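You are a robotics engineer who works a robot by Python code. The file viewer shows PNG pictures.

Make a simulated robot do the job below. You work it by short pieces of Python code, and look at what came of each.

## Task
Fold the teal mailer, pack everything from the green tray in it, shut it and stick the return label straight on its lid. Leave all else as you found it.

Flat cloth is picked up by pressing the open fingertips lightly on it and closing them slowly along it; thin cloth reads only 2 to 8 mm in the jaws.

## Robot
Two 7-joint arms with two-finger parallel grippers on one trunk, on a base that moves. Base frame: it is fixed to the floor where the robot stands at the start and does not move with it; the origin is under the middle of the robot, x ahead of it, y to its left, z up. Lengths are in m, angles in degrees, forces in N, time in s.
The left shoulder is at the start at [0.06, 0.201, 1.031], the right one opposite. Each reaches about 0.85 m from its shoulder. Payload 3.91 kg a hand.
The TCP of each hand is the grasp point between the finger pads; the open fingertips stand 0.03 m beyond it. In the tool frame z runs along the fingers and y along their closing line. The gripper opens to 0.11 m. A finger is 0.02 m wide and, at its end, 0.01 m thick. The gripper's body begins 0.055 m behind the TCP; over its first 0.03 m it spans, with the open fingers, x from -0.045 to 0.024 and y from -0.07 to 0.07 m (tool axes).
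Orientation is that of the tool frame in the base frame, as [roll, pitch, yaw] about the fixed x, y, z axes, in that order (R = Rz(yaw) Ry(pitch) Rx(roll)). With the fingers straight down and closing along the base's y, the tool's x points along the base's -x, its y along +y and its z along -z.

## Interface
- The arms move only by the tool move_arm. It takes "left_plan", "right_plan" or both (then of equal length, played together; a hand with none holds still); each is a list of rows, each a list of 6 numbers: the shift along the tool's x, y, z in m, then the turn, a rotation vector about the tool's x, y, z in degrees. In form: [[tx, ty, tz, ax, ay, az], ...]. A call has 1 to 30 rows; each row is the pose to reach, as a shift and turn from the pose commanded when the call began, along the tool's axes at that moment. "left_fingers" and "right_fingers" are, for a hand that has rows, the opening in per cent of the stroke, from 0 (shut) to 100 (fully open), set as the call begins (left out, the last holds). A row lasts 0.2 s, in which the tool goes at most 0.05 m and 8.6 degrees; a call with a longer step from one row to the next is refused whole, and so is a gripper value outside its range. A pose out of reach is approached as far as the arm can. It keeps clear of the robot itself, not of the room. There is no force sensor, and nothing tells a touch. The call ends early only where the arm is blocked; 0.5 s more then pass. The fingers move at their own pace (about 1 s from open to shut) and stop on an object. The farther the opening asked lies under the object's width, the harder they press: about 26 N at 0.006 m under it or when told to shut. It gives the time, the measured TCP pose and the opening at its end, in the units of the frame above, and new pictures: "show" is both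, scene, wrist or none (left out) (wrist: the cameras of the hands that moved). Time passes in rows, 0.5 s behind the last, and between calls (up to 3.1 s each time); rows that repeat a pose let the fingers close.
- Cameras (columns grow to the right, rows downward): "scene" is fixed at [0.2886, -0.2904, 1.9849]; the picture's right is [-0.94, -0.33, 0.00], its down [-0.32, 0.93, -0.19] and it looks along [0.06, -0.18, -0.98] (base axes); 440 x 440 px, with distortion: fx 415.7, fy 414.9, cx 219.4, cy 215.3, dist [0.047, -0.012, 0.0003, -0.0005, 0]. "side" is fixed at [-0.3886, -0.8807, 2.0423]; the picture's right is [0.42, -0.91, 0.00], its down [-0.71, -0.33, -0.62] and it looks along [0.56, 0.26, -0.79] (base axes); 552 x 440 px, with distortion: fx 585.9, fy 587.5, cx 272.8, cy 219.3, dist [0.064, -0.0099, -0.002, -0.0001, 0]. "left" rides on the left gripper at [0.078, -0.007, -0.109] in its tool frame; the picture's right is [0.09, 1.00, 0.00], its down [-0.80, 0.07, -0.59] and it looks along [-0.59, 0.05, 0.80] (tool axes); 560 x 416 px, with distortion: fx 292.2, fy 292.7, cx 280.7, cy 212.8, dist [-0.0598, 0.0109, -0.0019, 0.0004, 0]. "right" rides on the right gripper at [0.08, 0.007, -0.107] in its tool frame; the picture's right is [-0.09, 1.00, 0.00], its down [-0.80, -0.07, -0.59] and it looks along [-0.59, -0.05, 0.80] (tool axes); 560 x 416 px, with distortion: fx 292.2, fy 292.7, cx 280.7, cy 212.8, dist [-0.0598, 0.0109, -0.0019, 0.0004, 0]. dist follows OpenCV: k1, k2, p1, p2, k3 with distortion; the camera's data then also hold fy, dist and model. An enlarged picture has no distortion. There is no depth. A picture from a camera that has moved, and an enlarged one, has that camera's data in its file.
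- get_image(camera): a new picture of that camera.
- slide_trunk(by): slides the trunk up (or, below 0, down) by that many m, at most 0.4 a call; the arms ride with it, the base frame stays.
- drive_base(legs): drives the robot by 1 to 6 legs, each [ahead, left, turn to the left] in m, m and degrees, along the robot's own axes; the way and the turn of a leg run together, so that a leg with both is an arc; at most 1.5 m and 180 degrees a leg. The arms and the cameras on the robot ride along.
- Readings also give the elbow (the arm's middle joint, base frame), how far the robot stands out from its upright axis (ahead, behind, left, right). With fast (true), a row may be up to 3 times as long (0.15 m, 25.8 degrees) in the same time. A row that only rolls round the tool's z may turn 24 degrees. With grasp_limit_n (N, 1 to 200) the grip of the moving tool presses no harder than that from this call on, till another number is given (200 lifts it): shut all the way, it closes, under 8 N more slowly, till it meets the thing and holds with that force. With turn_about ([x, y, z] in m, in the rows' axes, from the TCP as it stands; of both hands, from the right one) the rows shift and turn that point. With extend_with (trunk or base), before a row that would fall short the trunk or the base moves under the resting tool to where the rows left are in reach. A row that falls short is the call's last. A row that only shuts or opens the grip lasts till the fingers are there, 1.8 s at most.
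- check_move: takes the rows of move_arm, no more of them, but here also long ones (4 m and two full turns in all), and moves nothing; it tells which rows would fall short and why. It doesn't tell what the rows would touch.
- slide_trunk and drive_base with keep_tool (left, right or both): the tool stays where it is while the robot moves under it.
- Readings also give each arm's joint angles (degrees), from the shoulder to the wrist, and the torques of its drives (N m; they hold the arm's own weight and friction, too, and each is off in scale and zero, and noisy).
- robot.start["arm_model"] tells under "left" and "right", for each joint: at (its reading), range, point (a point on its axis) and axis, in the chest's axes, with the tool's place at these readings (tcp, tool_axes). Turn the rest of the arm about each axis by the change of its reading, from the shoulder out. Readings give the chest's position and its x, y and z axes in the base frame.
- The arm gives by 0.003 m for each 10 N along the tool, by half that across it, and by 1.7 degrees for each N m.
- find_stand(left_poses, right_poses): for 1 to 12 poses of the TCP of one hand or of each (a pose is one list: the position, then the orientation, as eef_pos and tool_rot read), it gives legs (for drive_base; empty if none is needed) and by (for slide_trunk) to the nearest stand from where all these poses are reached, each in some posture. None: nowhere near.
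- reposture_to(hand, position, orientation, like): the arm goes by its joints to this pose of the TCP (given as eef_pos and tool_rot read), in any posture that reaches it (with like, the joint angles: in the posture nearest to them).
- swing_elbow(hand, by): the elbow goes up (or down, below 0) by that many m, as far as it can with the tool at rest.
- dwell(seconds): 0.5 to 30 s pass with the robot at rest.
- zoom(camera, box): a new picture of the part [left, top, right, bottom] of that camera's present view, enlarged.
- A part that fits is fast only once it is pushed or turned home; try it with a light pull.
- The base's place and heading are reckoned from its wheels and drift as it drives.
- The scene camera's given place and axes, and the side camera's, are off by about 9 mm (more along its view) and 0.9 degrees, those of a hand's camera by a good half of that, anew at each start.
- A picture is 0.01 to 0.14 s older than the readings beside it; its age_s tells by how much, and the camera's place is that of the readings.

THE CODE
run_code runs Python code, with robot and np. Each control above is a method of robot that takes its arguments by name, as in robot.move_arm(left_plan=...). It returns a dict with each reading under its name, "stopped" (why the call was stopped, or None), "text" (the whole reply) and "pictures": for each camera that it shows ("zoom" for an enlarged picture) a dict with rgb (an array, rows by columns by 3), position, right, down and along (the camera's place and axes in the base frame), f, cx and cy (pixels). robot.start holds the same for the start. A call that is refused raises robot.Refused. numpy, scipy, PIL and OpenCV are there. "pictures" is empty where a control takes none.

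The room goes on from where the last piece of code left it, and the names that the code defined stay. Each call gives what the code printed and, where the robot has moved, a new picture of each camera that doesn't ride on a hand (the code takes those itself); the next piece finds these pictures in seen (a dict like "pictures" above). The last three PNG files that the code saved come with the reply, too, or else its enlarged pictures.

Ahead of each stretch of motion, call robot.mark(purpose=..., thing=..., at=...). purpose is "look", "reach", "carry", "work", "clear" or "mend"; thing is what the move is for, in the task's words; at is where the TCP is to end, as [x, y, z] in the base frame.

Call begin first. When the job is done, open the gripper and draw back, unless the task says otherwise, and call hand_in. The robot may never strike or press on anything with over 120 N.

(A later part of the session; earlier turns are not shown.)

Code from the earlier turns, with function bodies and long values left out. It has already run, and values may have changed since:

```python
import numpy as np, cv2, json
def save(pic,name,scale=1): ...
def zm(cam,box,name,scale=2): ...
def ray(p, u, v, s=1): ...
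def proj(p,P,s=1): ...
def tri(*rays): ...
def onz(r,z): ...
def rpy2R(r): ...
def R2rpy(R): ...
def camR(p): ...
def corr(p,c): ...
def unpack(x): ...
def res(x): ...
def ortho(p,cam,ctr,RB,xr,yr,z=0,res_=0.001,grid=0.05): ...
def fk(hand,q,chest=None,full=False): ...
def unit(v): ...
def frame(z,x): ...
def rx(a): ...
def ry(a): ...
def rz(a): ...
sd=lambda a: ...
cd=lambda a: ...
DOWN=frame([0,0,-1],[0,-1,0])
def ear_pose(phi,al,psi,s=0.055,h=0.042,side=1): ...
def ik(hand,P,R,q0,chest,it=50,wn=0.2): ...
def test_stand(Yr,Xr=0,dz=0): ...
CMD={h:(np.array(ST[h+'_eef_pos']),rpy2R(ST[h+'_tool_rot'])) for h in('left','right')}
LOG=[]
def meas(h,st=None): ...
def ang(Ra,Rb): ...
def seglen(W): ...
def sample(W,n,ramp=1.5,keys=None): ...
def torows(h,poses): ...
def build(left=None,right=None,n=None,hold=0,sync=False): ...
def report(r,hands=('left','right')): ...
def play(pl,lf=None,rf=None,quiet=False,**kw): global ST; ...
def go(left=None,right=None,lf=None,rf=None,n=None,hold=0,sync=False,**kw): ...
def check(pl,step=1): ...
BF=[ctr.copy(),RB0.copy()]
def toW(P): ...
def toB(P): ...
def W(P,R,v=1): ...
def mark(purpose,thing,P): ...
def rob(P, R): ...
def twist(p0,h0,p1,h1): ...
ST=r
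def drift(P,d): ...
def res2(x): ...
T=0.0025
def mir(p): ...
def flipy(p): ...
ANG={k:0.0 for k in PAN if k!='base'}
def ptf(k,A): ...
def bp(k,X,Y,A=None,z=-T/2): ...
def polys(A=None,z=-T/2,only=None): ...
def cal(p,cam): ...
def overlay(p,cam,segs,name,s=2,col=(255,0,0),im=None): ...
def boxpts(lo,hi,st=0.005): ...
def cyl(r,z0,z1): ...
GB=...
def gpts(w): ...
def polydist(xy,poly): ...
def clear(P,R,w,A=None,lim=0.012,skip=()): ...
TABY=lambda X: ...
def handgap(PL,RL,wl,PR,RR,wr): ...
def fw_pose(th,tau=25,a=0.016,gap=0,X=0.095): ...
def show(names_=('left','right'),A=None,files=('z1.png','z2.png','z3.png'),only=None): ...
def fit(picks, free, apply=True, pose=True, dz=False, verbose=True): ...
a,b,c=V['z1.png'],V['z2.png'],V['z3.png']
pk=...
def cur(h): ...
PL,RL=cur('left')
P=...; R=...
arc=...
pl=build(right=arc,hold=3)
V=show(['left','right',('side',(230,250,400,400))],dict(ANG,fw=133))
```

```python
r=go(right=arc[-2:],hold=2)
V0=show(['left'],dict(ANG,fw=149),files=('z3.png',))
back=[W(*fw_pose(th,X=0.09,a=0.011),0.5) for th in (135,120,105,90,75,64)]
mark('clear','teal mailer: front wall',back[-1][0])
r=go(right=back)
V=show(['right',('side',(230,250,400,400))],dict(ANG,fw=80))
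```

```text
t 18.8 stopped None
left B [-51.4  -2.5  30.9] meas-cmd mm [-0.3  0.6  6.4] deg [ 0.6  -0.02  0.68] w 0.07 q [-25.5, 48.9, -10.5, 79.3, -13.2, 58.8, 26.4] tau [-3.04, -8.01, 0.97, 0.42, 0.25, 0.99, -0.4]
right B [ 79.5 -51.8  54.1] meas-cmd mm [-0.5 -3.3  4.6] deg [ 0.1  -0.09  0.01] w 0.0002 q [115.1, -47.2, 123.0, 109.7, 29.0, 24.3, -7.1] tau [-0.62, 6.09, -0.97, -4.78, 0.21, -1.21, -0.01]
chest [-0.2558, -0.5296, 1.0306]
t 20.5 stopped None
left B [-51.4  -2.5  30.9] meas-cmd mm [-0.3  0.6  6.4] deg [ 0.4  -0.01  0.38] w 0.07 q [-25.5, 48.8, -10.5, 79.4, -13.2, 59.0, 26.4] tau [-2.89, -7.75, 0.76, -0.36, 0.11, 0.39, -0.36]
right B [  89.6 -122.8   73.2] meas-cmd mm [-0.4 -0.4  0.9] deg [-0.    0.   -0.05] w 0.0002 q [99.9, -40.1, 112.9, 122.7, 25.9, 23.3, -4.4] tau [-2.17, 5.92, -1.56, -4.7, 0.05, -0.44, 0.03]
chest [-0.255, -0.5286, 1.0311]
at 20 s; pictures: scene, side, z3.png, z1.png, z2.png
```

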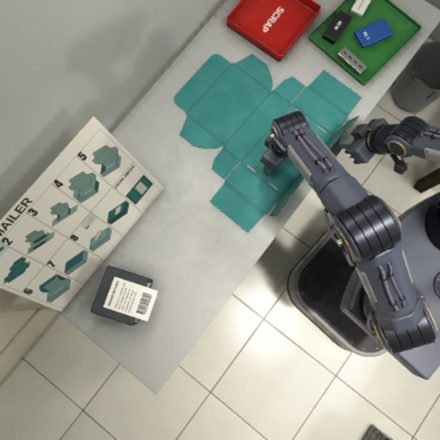

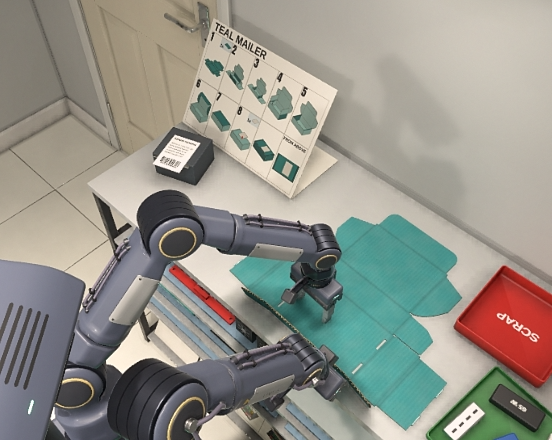

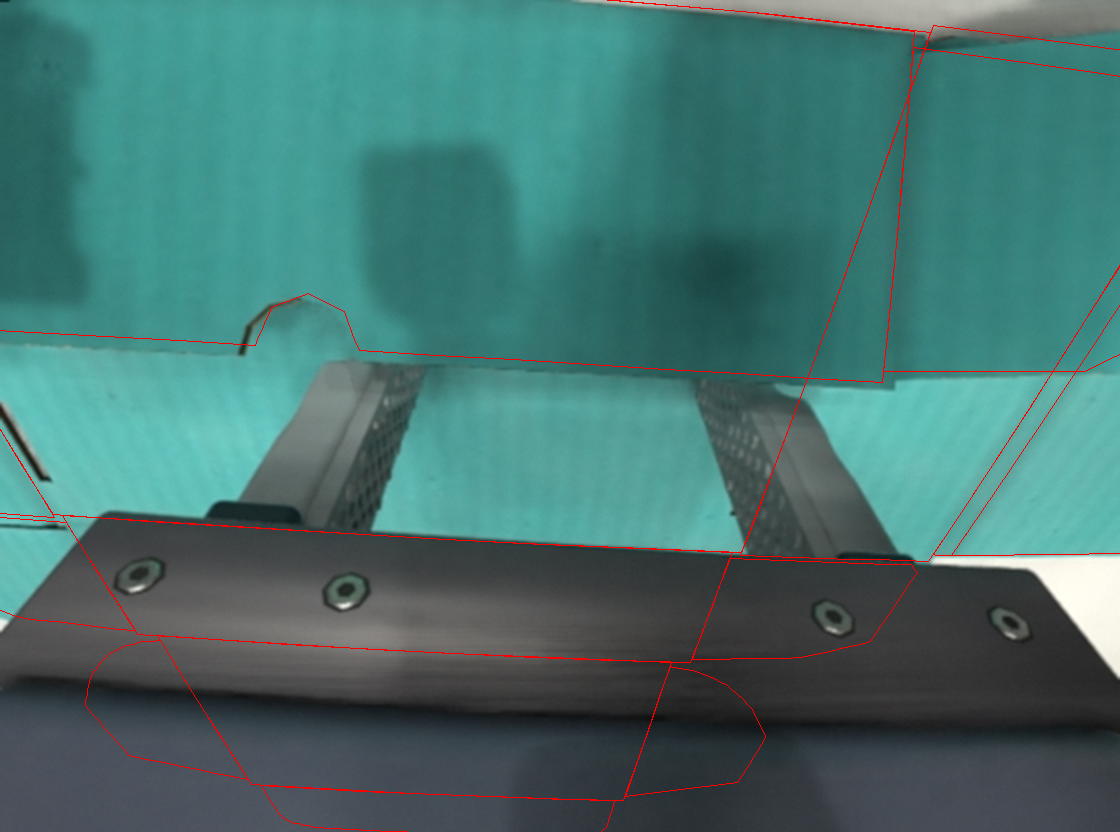

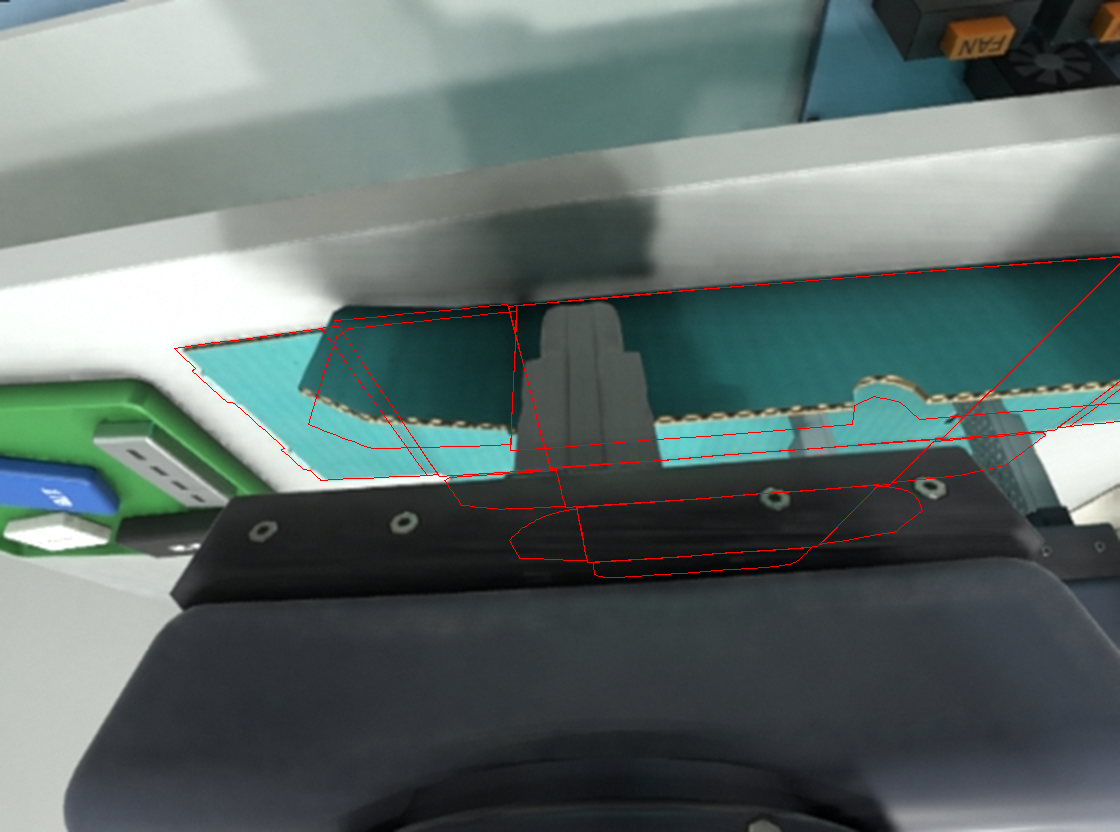

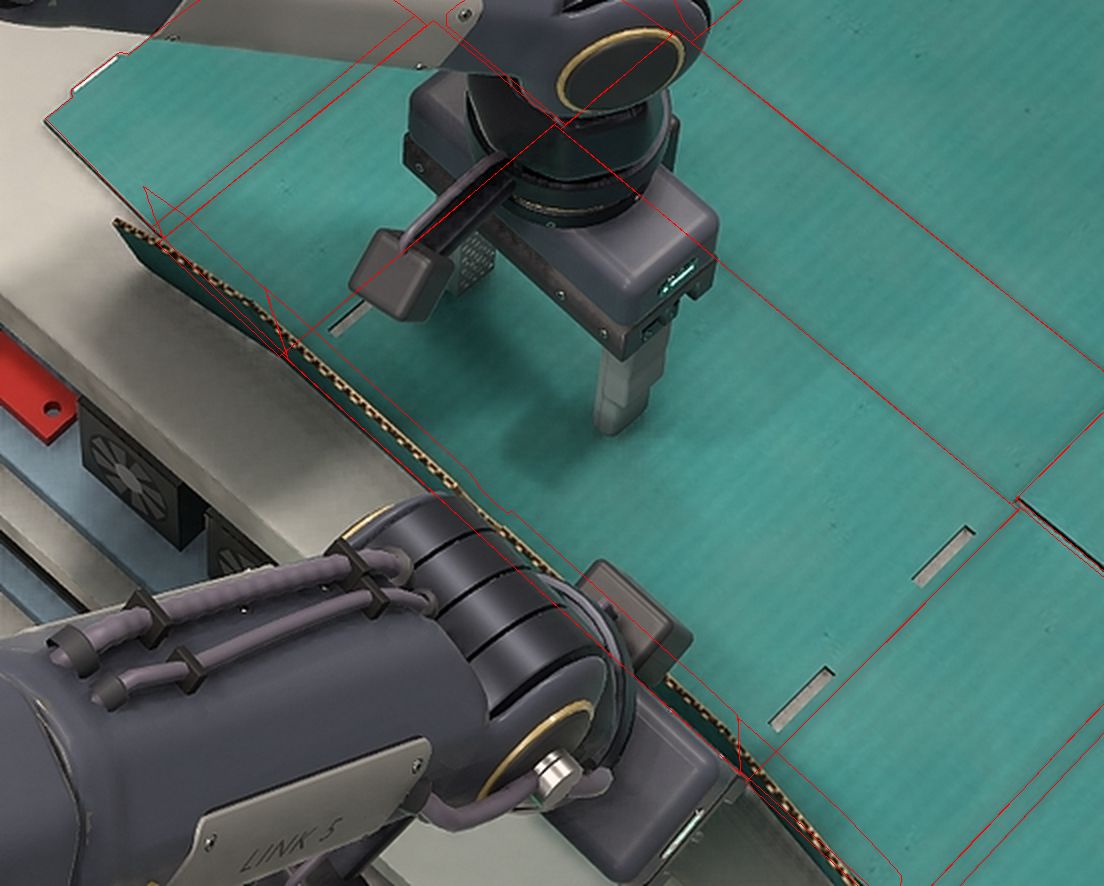

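```python
a,b=V['z1.png'],V['z2.png']
V2=show([('scene',(300,95,400,195)),('scene',(235,165,325,255)),('right',(130,130,300,240))],False)
ANG.update(fw=72,eFL=-8,eFR=-8)
pk=[('right',a,184,349,'iR',257.4,-68.3,0),('right',a,853,403,'fw',10,-142.2,-T/2),('right',a,927,400,'fw',-10,-142.2,-T/2),('right',a,301,391,'eFR',183,-124.5,-T/2),
 ('side',b,44,120,'iL',-257.4,-68.3,0),('side',b,1017,499,'base',113.6,76.3,0),('side',b,114,221,'eFL',-183,-124.5,-T/2),('side',b,269,306,'fw',-113,-142.2,-T/2)]
fit(pk,['fw','eFL','eFR'])
```

```text
shift mm [-0.1  1.4 -0. ] yaw 0.34 {'fw': np.float64(73.9), 'eFL': np.float64(-8.7), 'eFR': np.float64(-7.9)} res mm [3.8 2.4 1.7 3.1 1.1 1.4 0.1 6. ]
at 20 s; pictures: z1.png, z2.png, z3.png
```

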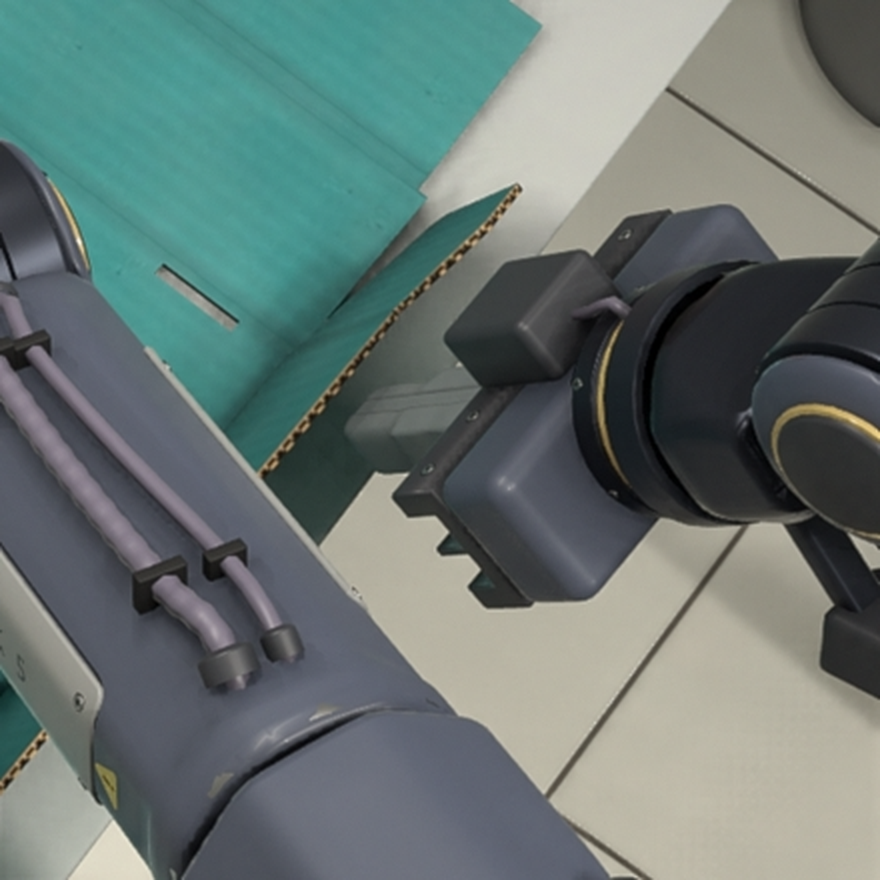

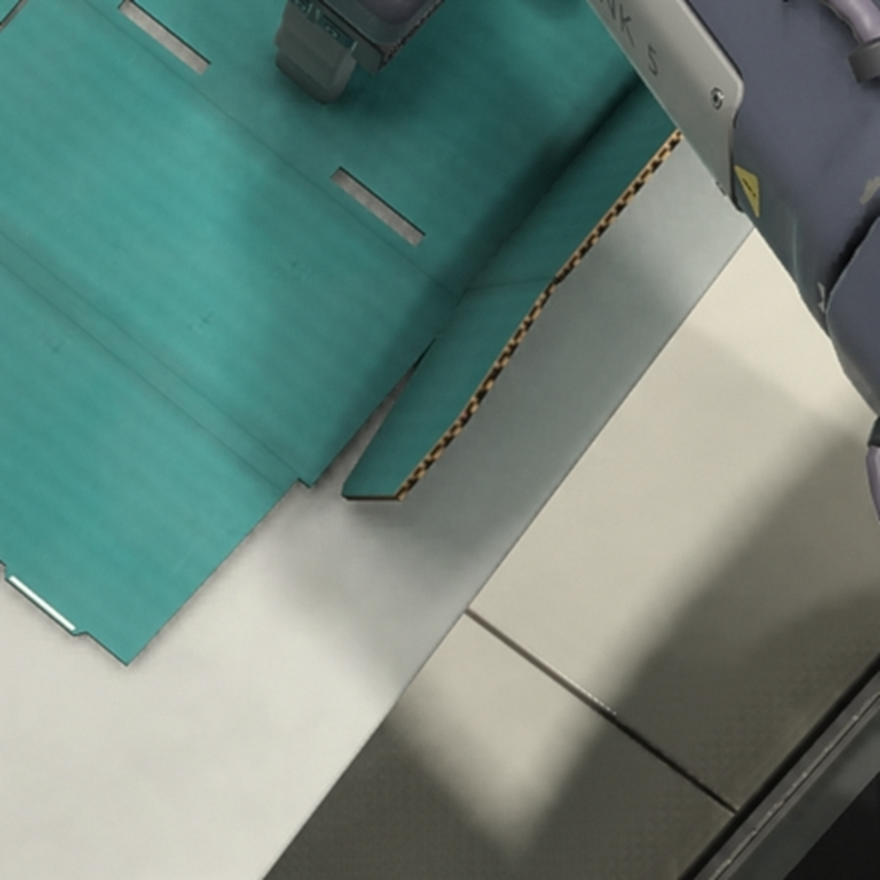

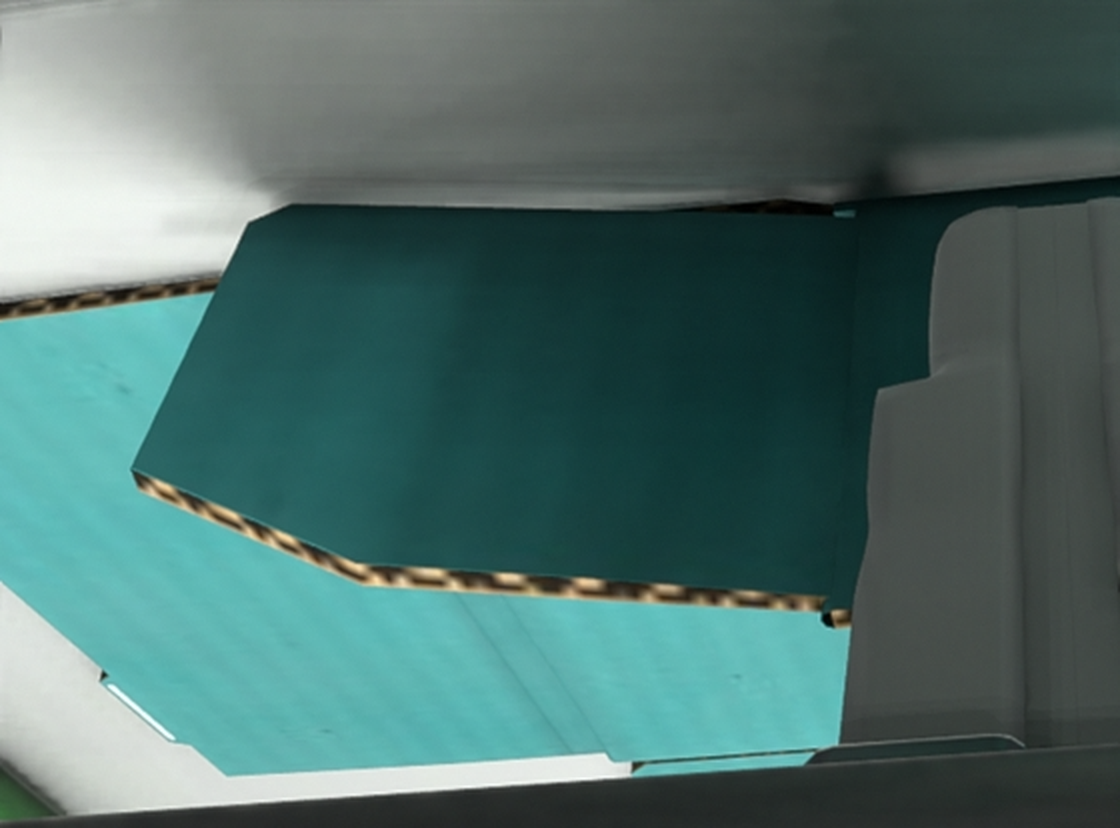

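```python
a,b=V2['z1.png'],V2['z2.png']; c=V2['z3.png']
pk=[('scene',a,541,27,'iR',257.4,-68.3,0),('scene',a,519,187,'eFR',183,-124.5,-T/2),('scene',b,127,664,'iL',-257.4,-68.3,0),('scene',b,402,498,'eFL',-183,-124.5,-T/2),('scene',b,342,497,'eFL',-183,-81.5,-T/2),
 ('scene',b,557,282,'fw',-113,-142.2,-T/2),('side',V['z2.png'],44,120,'iL',-257.4,-68.3,0),('side',V['z2.png'],1017,499,'base',113.6,76.3,0),('side',V['z2.png'],114,221,'eFL',-183,-124.5,-T/2),
 ('right',c,228,776,'iR',257.4,68.3,0),('right',c,135,479,'eFR',183,-124.5,-T/2),('right',c,828,620,'fw',113,-142.2,-T/2)]
fit(pk,['fw','eFL','eFR'])
keep=dict(ANG); p=V0['z3.png']; ANG['fw']=143
fit([('left',p,241,355,'fw',10,-142.2,-T/2),('left',p,894,389,'fw',-113,-142.2,-T/2),('left',p,808,281,'base',-107.7,-24,0)][:2]+[('left',p,67,527,'base',113.6,76,0)],['fw'],apply=False)
ims=[]
for e in(-8,-16):
    ims.append(overlay(p,'left',polys(dict(ANG,fw=144,eFL=e),only=['fw','eFL']),None,col=(255,0,0) if e==-8 else (255,255,0),im=ims[0] if ims else None))
ims[0].crop((760,0,1120,420)).resize((720,840)).save('z1.png')
ANG.update(keep)
```

```text
shift mm [-1.  -0.4 -0. ] yaw -0.0 {'fw': np.float64(72.9), 'eFL': np.float64(-7.6), 'eFR': np.float64(-7.4)} res mm [0.9 0.8 0.7 1.3 0.8 0.6 1.4 1.7 1.2 2.2 1.9 0.6]
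shift mm [ 1.3  1.3 -0. ] yaw 0.11 {'fw': np.float64(144.2)} res mm [0.2 0.1 0.6]
at 20 s; pictures: z1.png
```

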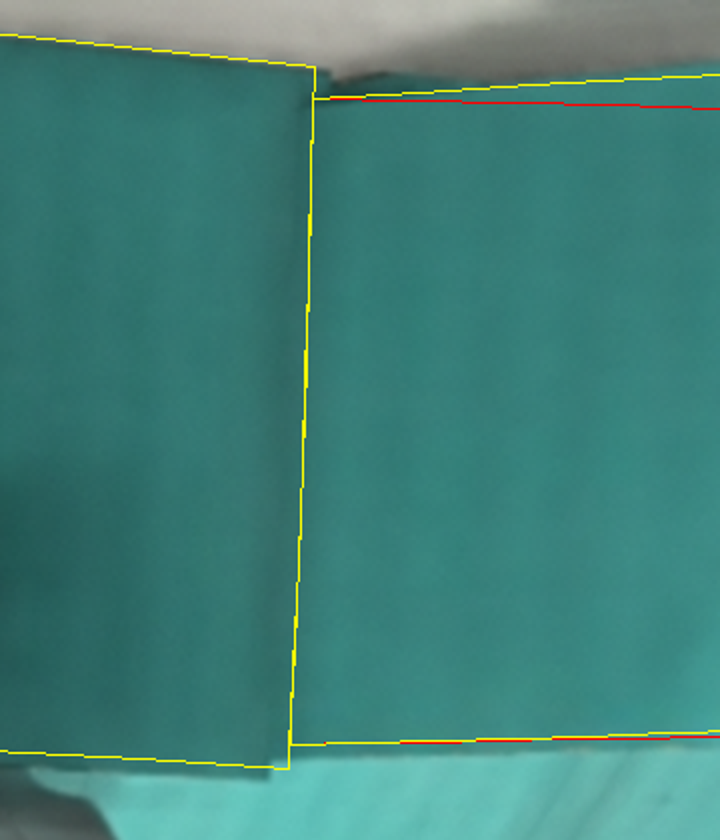

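```python
def chestW(st=None):
    st=st or ST; return np.array(st['chest position']),np.array(st['chest axes']).T
def chestB():
    p,R=chestW(); return toB(p),BF[1].T@R
def fear_pose(al,w,side=1,lam=15,htip=0.034,gap=0,s1=0.055):
    # inner (rear) finger pushes the front ear's outer face; the other finger stays outside the front wall
    u=np.array([0,-sd(lam),cd(lam)]); n=np.array([0,cd(lam),sd(lam)]); X=np.array([side,0,0.])
    H=np.array([side*0.113,-0.0743,-T/2]); e=cd(al)*X+sd(al)*n; o=sd(al)*X-cd(al)*n
    if al<=90: c=H+s1*e+(T/2+gap)*o-0.014*n
    else: c=H+(s1-0.014)*e+(T/2+gap)*o
    return c+0.01*X-w/2*n+(htip+0.03)*u,frame(-u,X)
PL,RL=cur('left'); PLm=PL+[0,0,0.0055]
for al in(-8,20,50,80,90,100,125,150,170):
    w=0.046 if al<140 else 0.0025+0.041*sd(al)
    P,R=fear_pose(al,w); print(al,P,clear(P,R,w,dict(ANG,fw=75,eFR=al),lim=0.008),handgap(PLm,RL,0.07,P,R,w))
Ps,Rs=fear_pose(-8,0.046,gap=0.006)
q=np.array([0,20,0,110,0,50,-90.])
for nme,P,R in [('above',Ps+[0.03,-0.02,0.11],Rs),('start',Ps,Rs),('90',*fear_pose(90,0.046)),('170',*fear_pose(170,0.01)),('flick',np.array([0.195,0.103,0.027]),frame([0,0,-1],[1,0,0]))]:
    q,e,er,pp=ik('right',P,R,q,chestB()); print(nme,np.round(q),round(e,4),round(er,1),np.round(pp[3],2))
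q0=np.array(ST['right_joint angles']); print(q0,fk('right',q0,chestB())[0],cur('right')[0])
```

```text
-8 [ 0.1773 -0.1352  0.0487] {('fm', 'eFR'): np.float64(0.0)} 143.9
20 [ 0.1751 -0.1096  0.0556] {('fm', 'eFR'): np.float64(0.0)} 130.1
50 [ 0.1593 -0.0867  0.0617] {('fm', 'eFR'): np.float64(0.0)} 104.9
80 [ 0.1338 -0.0745  0.065 ] {('fm', 'eFR'): np.float64(0.0)} 77.1
90 [ 0.1242 -0.0735  0.0652] {('fp', 'fw'): np.float64(3.8), ('fp', 'eFR'): np.float64(5.0), ('fm', 'eFR'): np.float64(0.0)} 68.5
100 [ 0.1171 -0.0739  0.0651] {('fp', 'fw'): np.float64(4.2), ('fp', 'eFR'): np.float64(5.2), ('fm', 'eFR'): np.float64(0.0)} 62.8
125 [ 0.1005 -0.0799  0.0635] {('fm', 'eFR'): np.float64(0.0)} 54.9
150 [ 0.0881 -0.0811  0.0632] {('fp', 'fw'): np.float64(0.2), ('fp', 'eFR'): np.float64(7.2), ('fm', 'eFR'): np.float64(0.0)} 47.9
170 [ 0.0828 -0.0874  0.0615] {('fp', 'fw'): np.float64(0.0), ('fp', 'eFR'): np.float64(3.4), ('fm', 'fw'): np.float64(7.1), ('fm', 'eFR'): np.float64(0.0)} 43.8
above [ -9.   1.   4. 117. -27.  55. -68.] 0.0 0.0 [ 0.3  -0.49  0.47]
start [ -9.  17.   2. 124. -41.  34. -51.] 0.0 0.0 [ 0.29 -0.39  0.46]
90 [-14.  27.   4. 108. -38.  42. -49.] 0.0 0.0 [ 0.26 -0.34  0.45]
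170 [-19.  29.   5. 109. -41.  43. -41.] 0.0 0.0 [ 0.24 -0.33  0.45]
flick [ -5.  61.  -1.  47. -20.  75. -82.] 0.0 0.0 [ 0.23 -0.2   0.31]
[ 99.9 -40.1 112.9 122.7  25.9  23.3  -4.4] [ 0.0876 -0.1251  0.0735] [ 0.0904 -0.1239  0.0723]
at 20 s; pictures: none, as the robot has not moved
```

```python
def gpts(w):
    f=[]
    for s in(1,-1):
        a=np.vstack([boxpts([-0.01,w/2,0.012],[0.01,w/2+0.01,0.03],0.0025),boxpts([-0.0102,w/2,-0.055],[0.0102,w/2+0.013,0.012],0.004)]); a[:,1]*=s; f.append(a)
    return dict(GB,fp=f[0],fm=f[1])
def fear_pose(al,w,side=1,lam=15,htip=0.034,gap=0,s1=0.055):
    u=np.array([0,-sd(lam),cd(lam)]); n=np.array([0,cd(lam),sd(lam)]); X=np.array([side,0,0.])
    H=np.array([side*0.113,-0.0743,-T/2]); e=cd(al)*X+sd(al)*n; o=sd(al)*X-cd(al)*n
    if al<=90: c=H+s1*e+(T/2+gap)*o-0.012*n
    else: c=H+(s1-0.012)*e+(T/2+gap)*o
    return c+0.01*X-w/2*n+(htip+0.03)*u,frame(-u,X)
def ikfix(hand,P,R,q0,chest):
    return ik(hand,P,R,q0,chest,it=30,wn=0)
Plift=np.array([0.13,-0.14,0.16]); Rlift=rx(20)@DOWN
qa,e,er,_=ikfix('right',Plift,Rlift,q0,chestB()); print(np.round(qa),e)
Pt=np.array([0.18,-0.125,0.15]); Rt=fear_pose(0,0.046,lam=10)[1]
for seed in ([-10,15,5,112,-30,50,-60],[10,15,-20,112,-30,50,-60],[-30,15,30,112,-30,50,-60],[30,20,-40,112,-30,50,-60]):
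    qb,e,er,pp=ikfix('right',Pt,Rt,np.array(seed,float),chestB()); print('target',np.round(qb),round(e,4),np.round(pp[3],2))
    for t in np.linspace(0,1,6):
        P,R,pp,_=fk('right',qa+(qb-qa)*t,chestB(),True); print('   ',np.round(P,3),np.round(R[:,2],2),'elbow',np.round(pp[3],2),handgap(PLm,RL,0.07,P,R,0.046))
```

```text
[ 87. -32.  92. 115.  15.  46.  -3.] 2.7894008272968645e-16
target [-10.  11.   6. 108. -26.  59. -65.] 0.0 [ 0.29 -0.43  0.47]
    [ 0.13 -0.14  0.16] [ 0.    0.34 -0.94] elbow [ 0.12 -0.49  0.48] 104.1
    [ 0.146 -0.148  0.218] [-0.07  0.44 -0.9 ] elbow [ 0.17 -0.54  0.48] 142.3
    [ 0.166 -0.152  0.238] [-0.14  0.45 -0.88] elbow [ 0.24 -0.55  0.48] 167.1
    [ 0.18  -0.146  0.224] [-0.17  0.39 -0.91] elbow [ 0.28 -0.52  0.47] 181.7
    [ 0.183 -0.135  0.189] [-0.14  0.28 -0.95] elbow [ 0.31 -0.48  0.47] 171.4
    [ 0.18  -0.125  0.15 ] [ 0.    0.17 -0.98] elbow [ 0.29 -0.43  0.47] 150.3
target [-15.  11.   1. 108. -25.  59. -66.] 0.0 [ 0.29 -0.43  0.47]
    [ 0.13 -0.14  0.16] [ 0.    0.34 -0.94] elbow [ 0.12 -0.49  0.48] 104.1
    [ 0.147 -0.148  0.22 ] [-0.07  0.45 -0.89] elbow [ 0.17 -0.54  0.48] 143.2
    [ 0.167 -0.152  0.24 ] [-0.15  0.46 -0.88] elbow [ 0.24 -0.55  0.48] 168.7
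    [ 0.181 -0.146  0.225] [-0.18  0.39 -0.9 ] elbow [ 0.29 -0.52  0.47] 182.2
    [ 0.183 -0.135  0.189] [-0.15  0.28 -0.95] elbow [ 0.3  -0.48  0.47] 171.8
    [ 0.18  -0.125  0.15 ] [ 0.    0.17 -0.98] elbow [ 0.29 -0.43  0.47] 150.3
target [ -5.  11.  11. 108. -28.  60. -64.] 0.0 [ 0.3  -0.43  0.46]
    [ 0.13 -0.14  0.16] [ 0.    0.34 -0.94] elbow [ 0.12 -0.49  0.48] 104.1
    [ 0.145 -0.148  0.215] [-0.06  0.43 -0.9 ] elbow [ 0.17 -0.54  0.48] 141.5
    [ 0.165 -0.152  0.235] [-0.13  0.44 -0.89] elbow [ 0.23 -0.54  0.48] 165.8
    [ 0.18  -0.146  0.223] [-0.16  0.38 -0.91] elbow [ 0.28 -0.52  0.47] 181.3
    [ 0.183 -0.136  0.189] [-0.13  0.28 -0.95] elbow [ 0.31 -0.48  0.47] 171.0
    [ 0.18  -0.125  0.15 ] [ 0.    0.17 -0.98] elbow [ 0.3  -0.43  0.46] 150.3
target [-20.  11.  -6. 108. -24.  58. -67.] 0.0 [ 0.28 -0.43  0.47]
    [ 0.13 -0.14  0.16] [ 0.    0.34 -0.94] elbow [ 0.12 -0.49  0.48] 104.1
    [ 0.147 -0.148  0.223] [-0.08  0.45 -0.89] elbow [ 0.18 -0.54  0.48] 144.3
    [ 0.169 -0.152  0.243] [-0.16  0.47 -0.87] elbow [ 0.24 -0.55  0.48] 169.3
    [ 0.182 -0.145  0.226] [-0.2  0.4 -0.9] elbow [ 0.29 -0.53  0.47] 182.5
    [ 0.183 -0.134  0.188] [-0.16  0.28 -0.95] elbow [ 0.3  -0.48  0.47] 172.0
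    [ 0.18  -0.125  0.15 ] [ 0.    0.17 -0.98] elbow [ 0.28 -0.43  0.47] 150.3
at 20 s; pictures: none, as the robot has not moved
```

```python
Ps,Rs=fear_pose(-8,0.046,gap=0.007)
mark('reach','teal mailer: right front ear',toW(Ps))
Plift=np.array([0.115,-0.142,0.135])
r=go(right=[W(Plift,rx(21)@DOWN)],rf=0.046/0.11*100,quiet=True)
qb,e,er,pp=ikfix('right',Pt,Rt,np.array([-12,12,3,108,-26,59,-65.]),chestB())
def repost(h,P,R,like):
    global ST
    Pw,Rw,_=W(P,R)
    r=robot.reposture_to(hand=h,position=[float(v) for v in Pw],orientation=[float(v) for v in R2rpy(Rw)],like=[float(v) for v in like]); ST=r
    CMD[h]=(Pw,Rw); LOG.append((r['time_s'],dict(CMD),{k:v for k,v in r.items() if k!='pictures'})); report(r); return r
r=repost('right',Pt,Rt,qb)
V=show(['right'])
```

```text
t 26.2 stopped None
left B [-50.3  -3.2  30.9] meas-cmd mm [-0.3  0.6  6.4] deg [ 0.4  -0.01  0.38] w 0.0701 q [-25.4, 48.7, -10.4, 79.5, -13.2, 58.9, 26.3] tau [-3.12, -7.6, 1.06, -0.47, 0.23, 0.31, -0.33]
right B [ 179.  -125.9  149.7] meas-cmd mm [-1.  -0.9 -0.3] deg [ 0.1   0.3  -0.19] w 0.0457 q [-12.1, 10.9, 4.1, 107.8, -25.8, 59.2, -65.1] tau [-3.0, -7.46, 2.74, -6.01, -0.13, -0.25, 0.06]
chest [-0.2551, -0.5291, 1.0311]
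at 26 s; pictures: scene, side, z1.png
```

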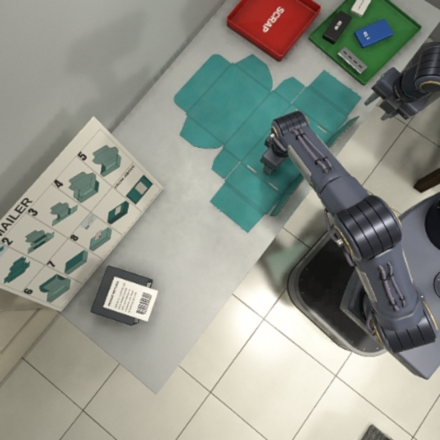

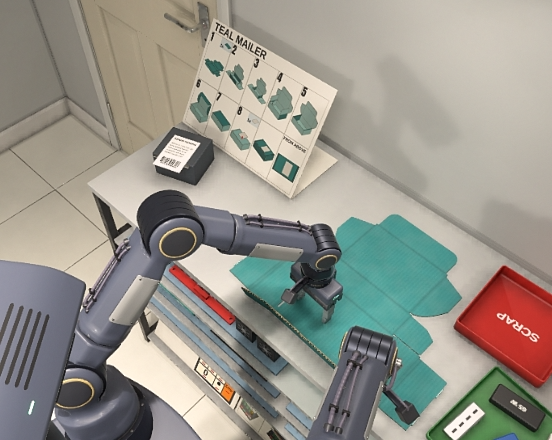

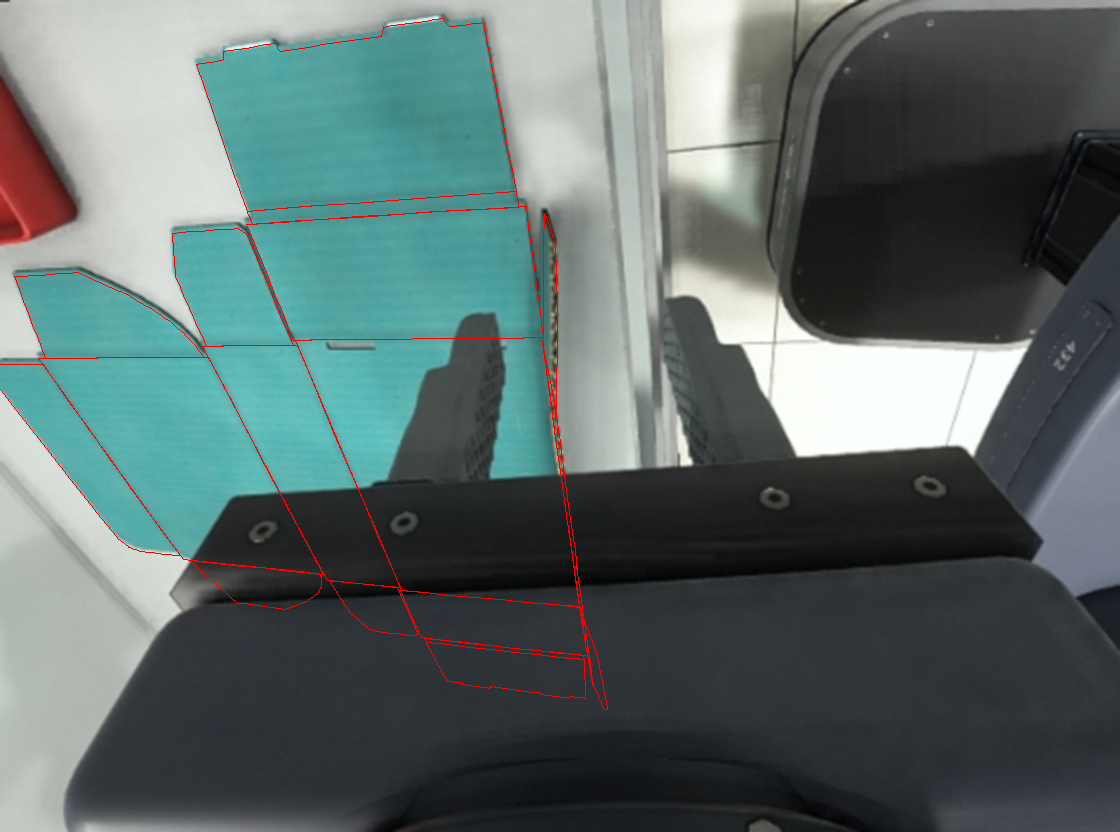

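```python
w=0.046
u15=np.array([0,-sd(15),cd(15)])
path=[W(Ps+0.045*u15,Rs,0.8),W(Ps,Rs,0.5)]+[W(*fear_pose(al,w),0.35) for al in (0,15,30,45,60,75,90,100,112,125)]
mark('work','teal mailer: right front ear',path[-1][0])
r=go(right=path)
V=show(['right','left',('scene',(290,85,390,185))],dict(ANG,fw=75,eFR=125))
```

```text
t 29.5 stopped None
left B [-50.3  -3.3  30.9] meas-cmd mm [-0.2  0.5  6.4] deg [ 0.4  -0.01  0.38] w 0.0701 q [-25.5, 48.7, -10.5, 79.6, -13.2, 58.9, 26.3] tau [-2.98, -7.23, 0.93, -0.42, 0.19, 0.28, -0.32]
right B [ 99.8 -78.5  64.5] meas-cmd mm [ 0.4 -0.1  0.6] deg [-0.1  -0.1  -0.19] w 0.0457 q [-19.8, 28.8, 2.4, 108.0, -37.9, 42.3, -44.9] tau [-4.38, -10.45, 2.59, -4.56, -0.07, -0.4, -0.01]
chest [-0.2549, -0.529, 1.0311]
at 30 s; pictures: scene, side, z1.png, z2.png, z3.png
```

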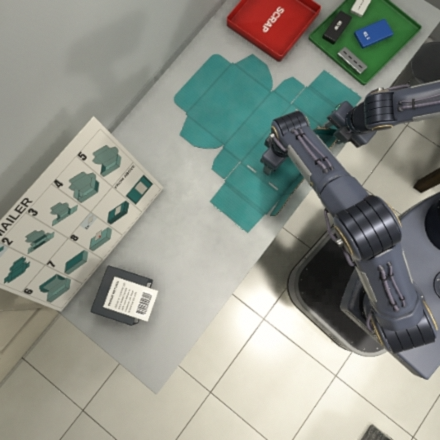

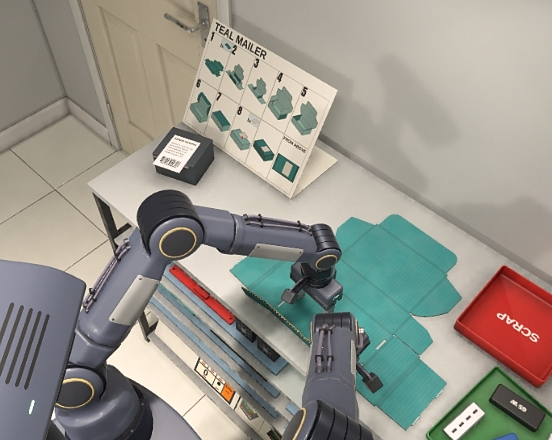

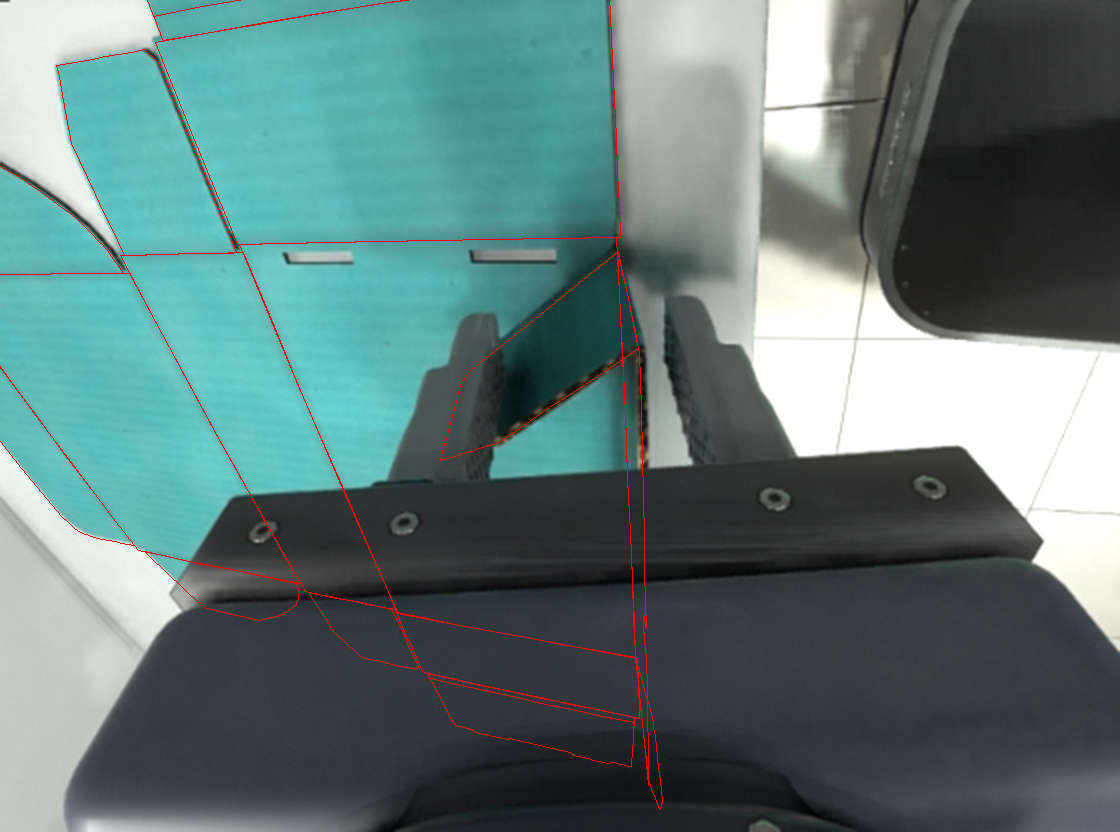

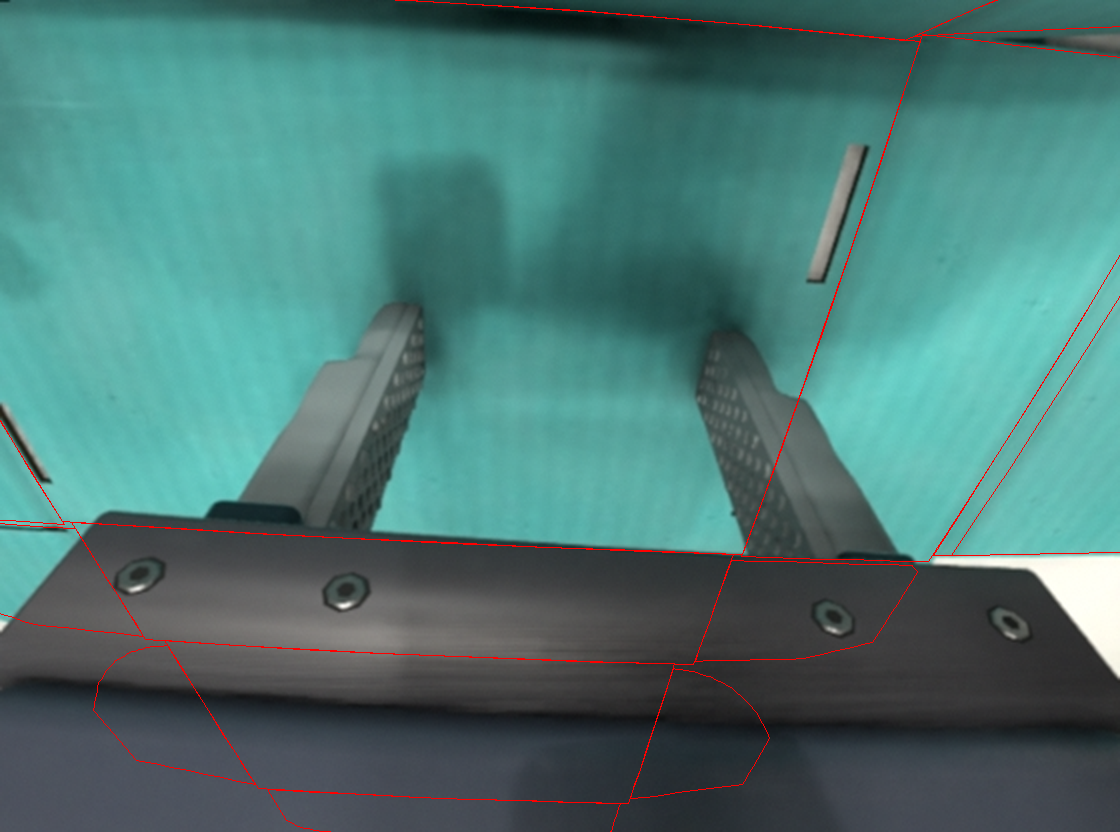

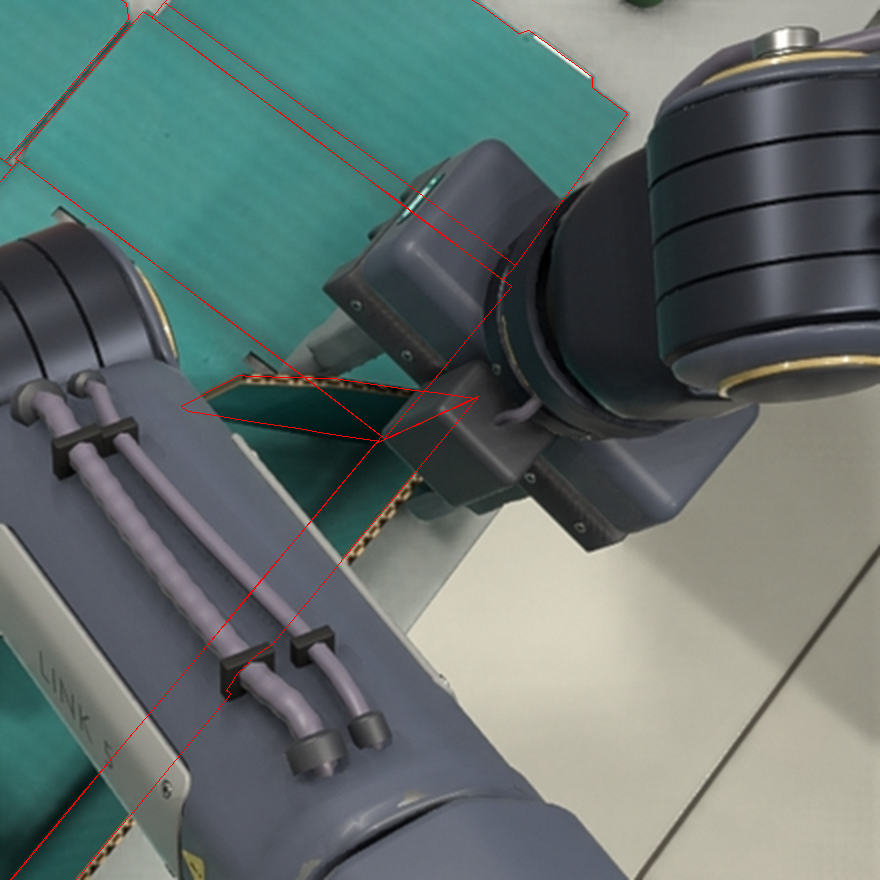

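```python
wf=0.009
Pf,Rf=fear_pose(171,wf)
r=go(right=[W(Pf,Rf,0.12)],rf=wf/0.11*100,grasp_limit_n=7,hold=3)
V=show(['right',('right',(220,110,380,240))],dict(ANG,fw=75,eFR=171))
```

```text
t 31.8 stopped None
left B [-50.3  -3.3  30.9] meas-cmd mm [-0.2  0.5  6.4] deg [ 0.2  -0.01  0.28] w 0.0701 q [-25.5, 48.7, -10.4, 79.6, -13.2, 58.9, 26.3] tau [-2.72, -7.4, 1.01, -0.38, 0.19, 0.23, -0.37]
right B [ 80.2 -87.4  61.2] meas-cmd mm [-0.6  0.1 -0.3] deg [-0.2  -0.1  -0.09] w 0.0172 q [-22.7, 29.6, 2.4, 108.9, -38.7, 42.2, -41.1] tau [-3.91, -10.25, 2.03, -4.66, -0.22, -0.26, 0.07]
chest [-0.2548, -0.5289, 1.0311]
at 32 s; pictures: scene, side, z1.png, z2.png
```

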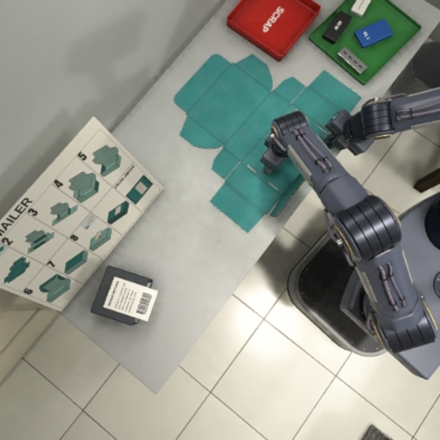

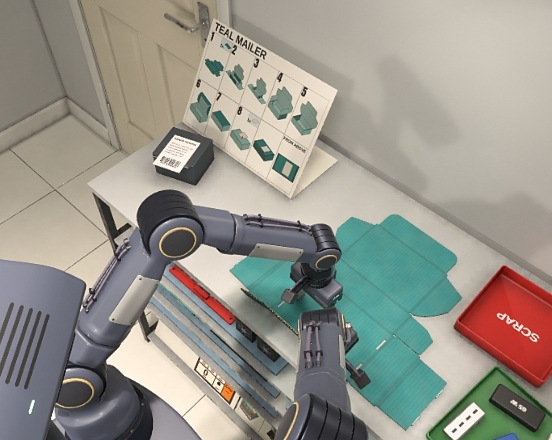

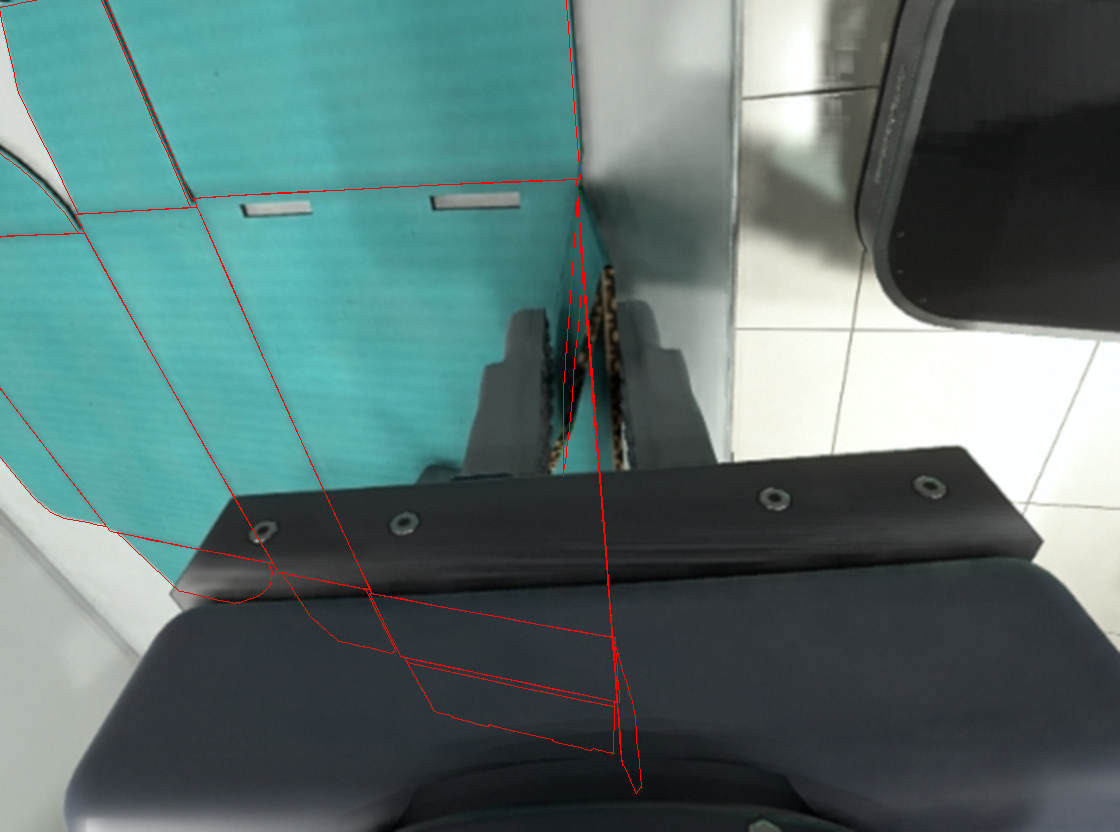

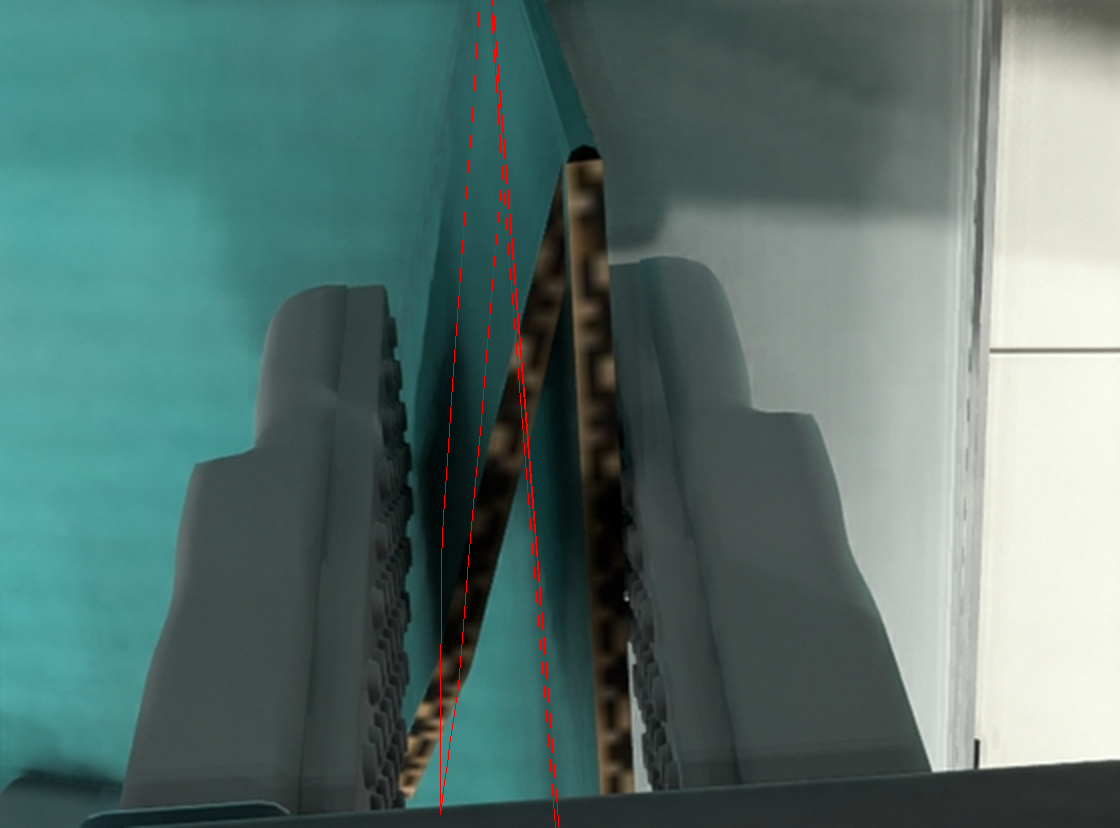

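```python
w=0.046
Pa,Ra=fear_pose(105,w)
RXO=frame([0,0,-1],[1,0,0])   # fingers down, camera to the right
p1=[W(*fear_pose(140,0.034),0.25),W(Pa,Ra,0.35),W(Pa+np.array([0.008,0.004,0.058]),fear_pose(0,w,lam=8)[1],0.6)]
mark('clear','teal mailer: right front ear',p1[-1][0])
r=go(right=p1,rf=w/0.11*100,grasp_limit_n=200,quiet=True)
Ph=np.array([0.183+0.010+0.005,0.103,0.03+0.012])
p2=[W([0.17,0.02,0.115],RXO),W(Ph+[0,-0.008,0.03],RXO),W(Ph,RXO,0.5)]
mark('reach','teal mailer: right back ear',p2[-1][0])
r=go(right=p2,rf=0)
V=show(['right',('scene',(290,85,390,185)),('side',(300,290,430,420))],dict(ANG,eFR=81))
```

```text
t 36.7 stopped None
left B [-50.2  -3.3  30.9] meas-cmd mm [-0.1  0.5  6.4] deg [ 0.2  -0.01  0.38] w 0.07 q [-25.5, 48.6, -10.5, 79.7, -13.2, 58.9, 26.3] tau [-2.82, -7.47, 0.99, -0.69, 0.19, 0.26, -0.32]
right B [198.1 104.4  40.9] meas-cmd mm [ 0.1  1.4 -1.1] deg [ 0.   -0.2   0.01] w 0.0 q [-3.0, 59.4, 5.0, 46.7, -25.2, 77.2, -80.5] tau [-6.55, -19.32, 2.2, -5.5, -0.01, -0.04, 0.01]
chest [-0.2551, -0.5307, 1.0309]
at 37 s; pictures: scene, side, z1.png, z2.png, z3.png
```

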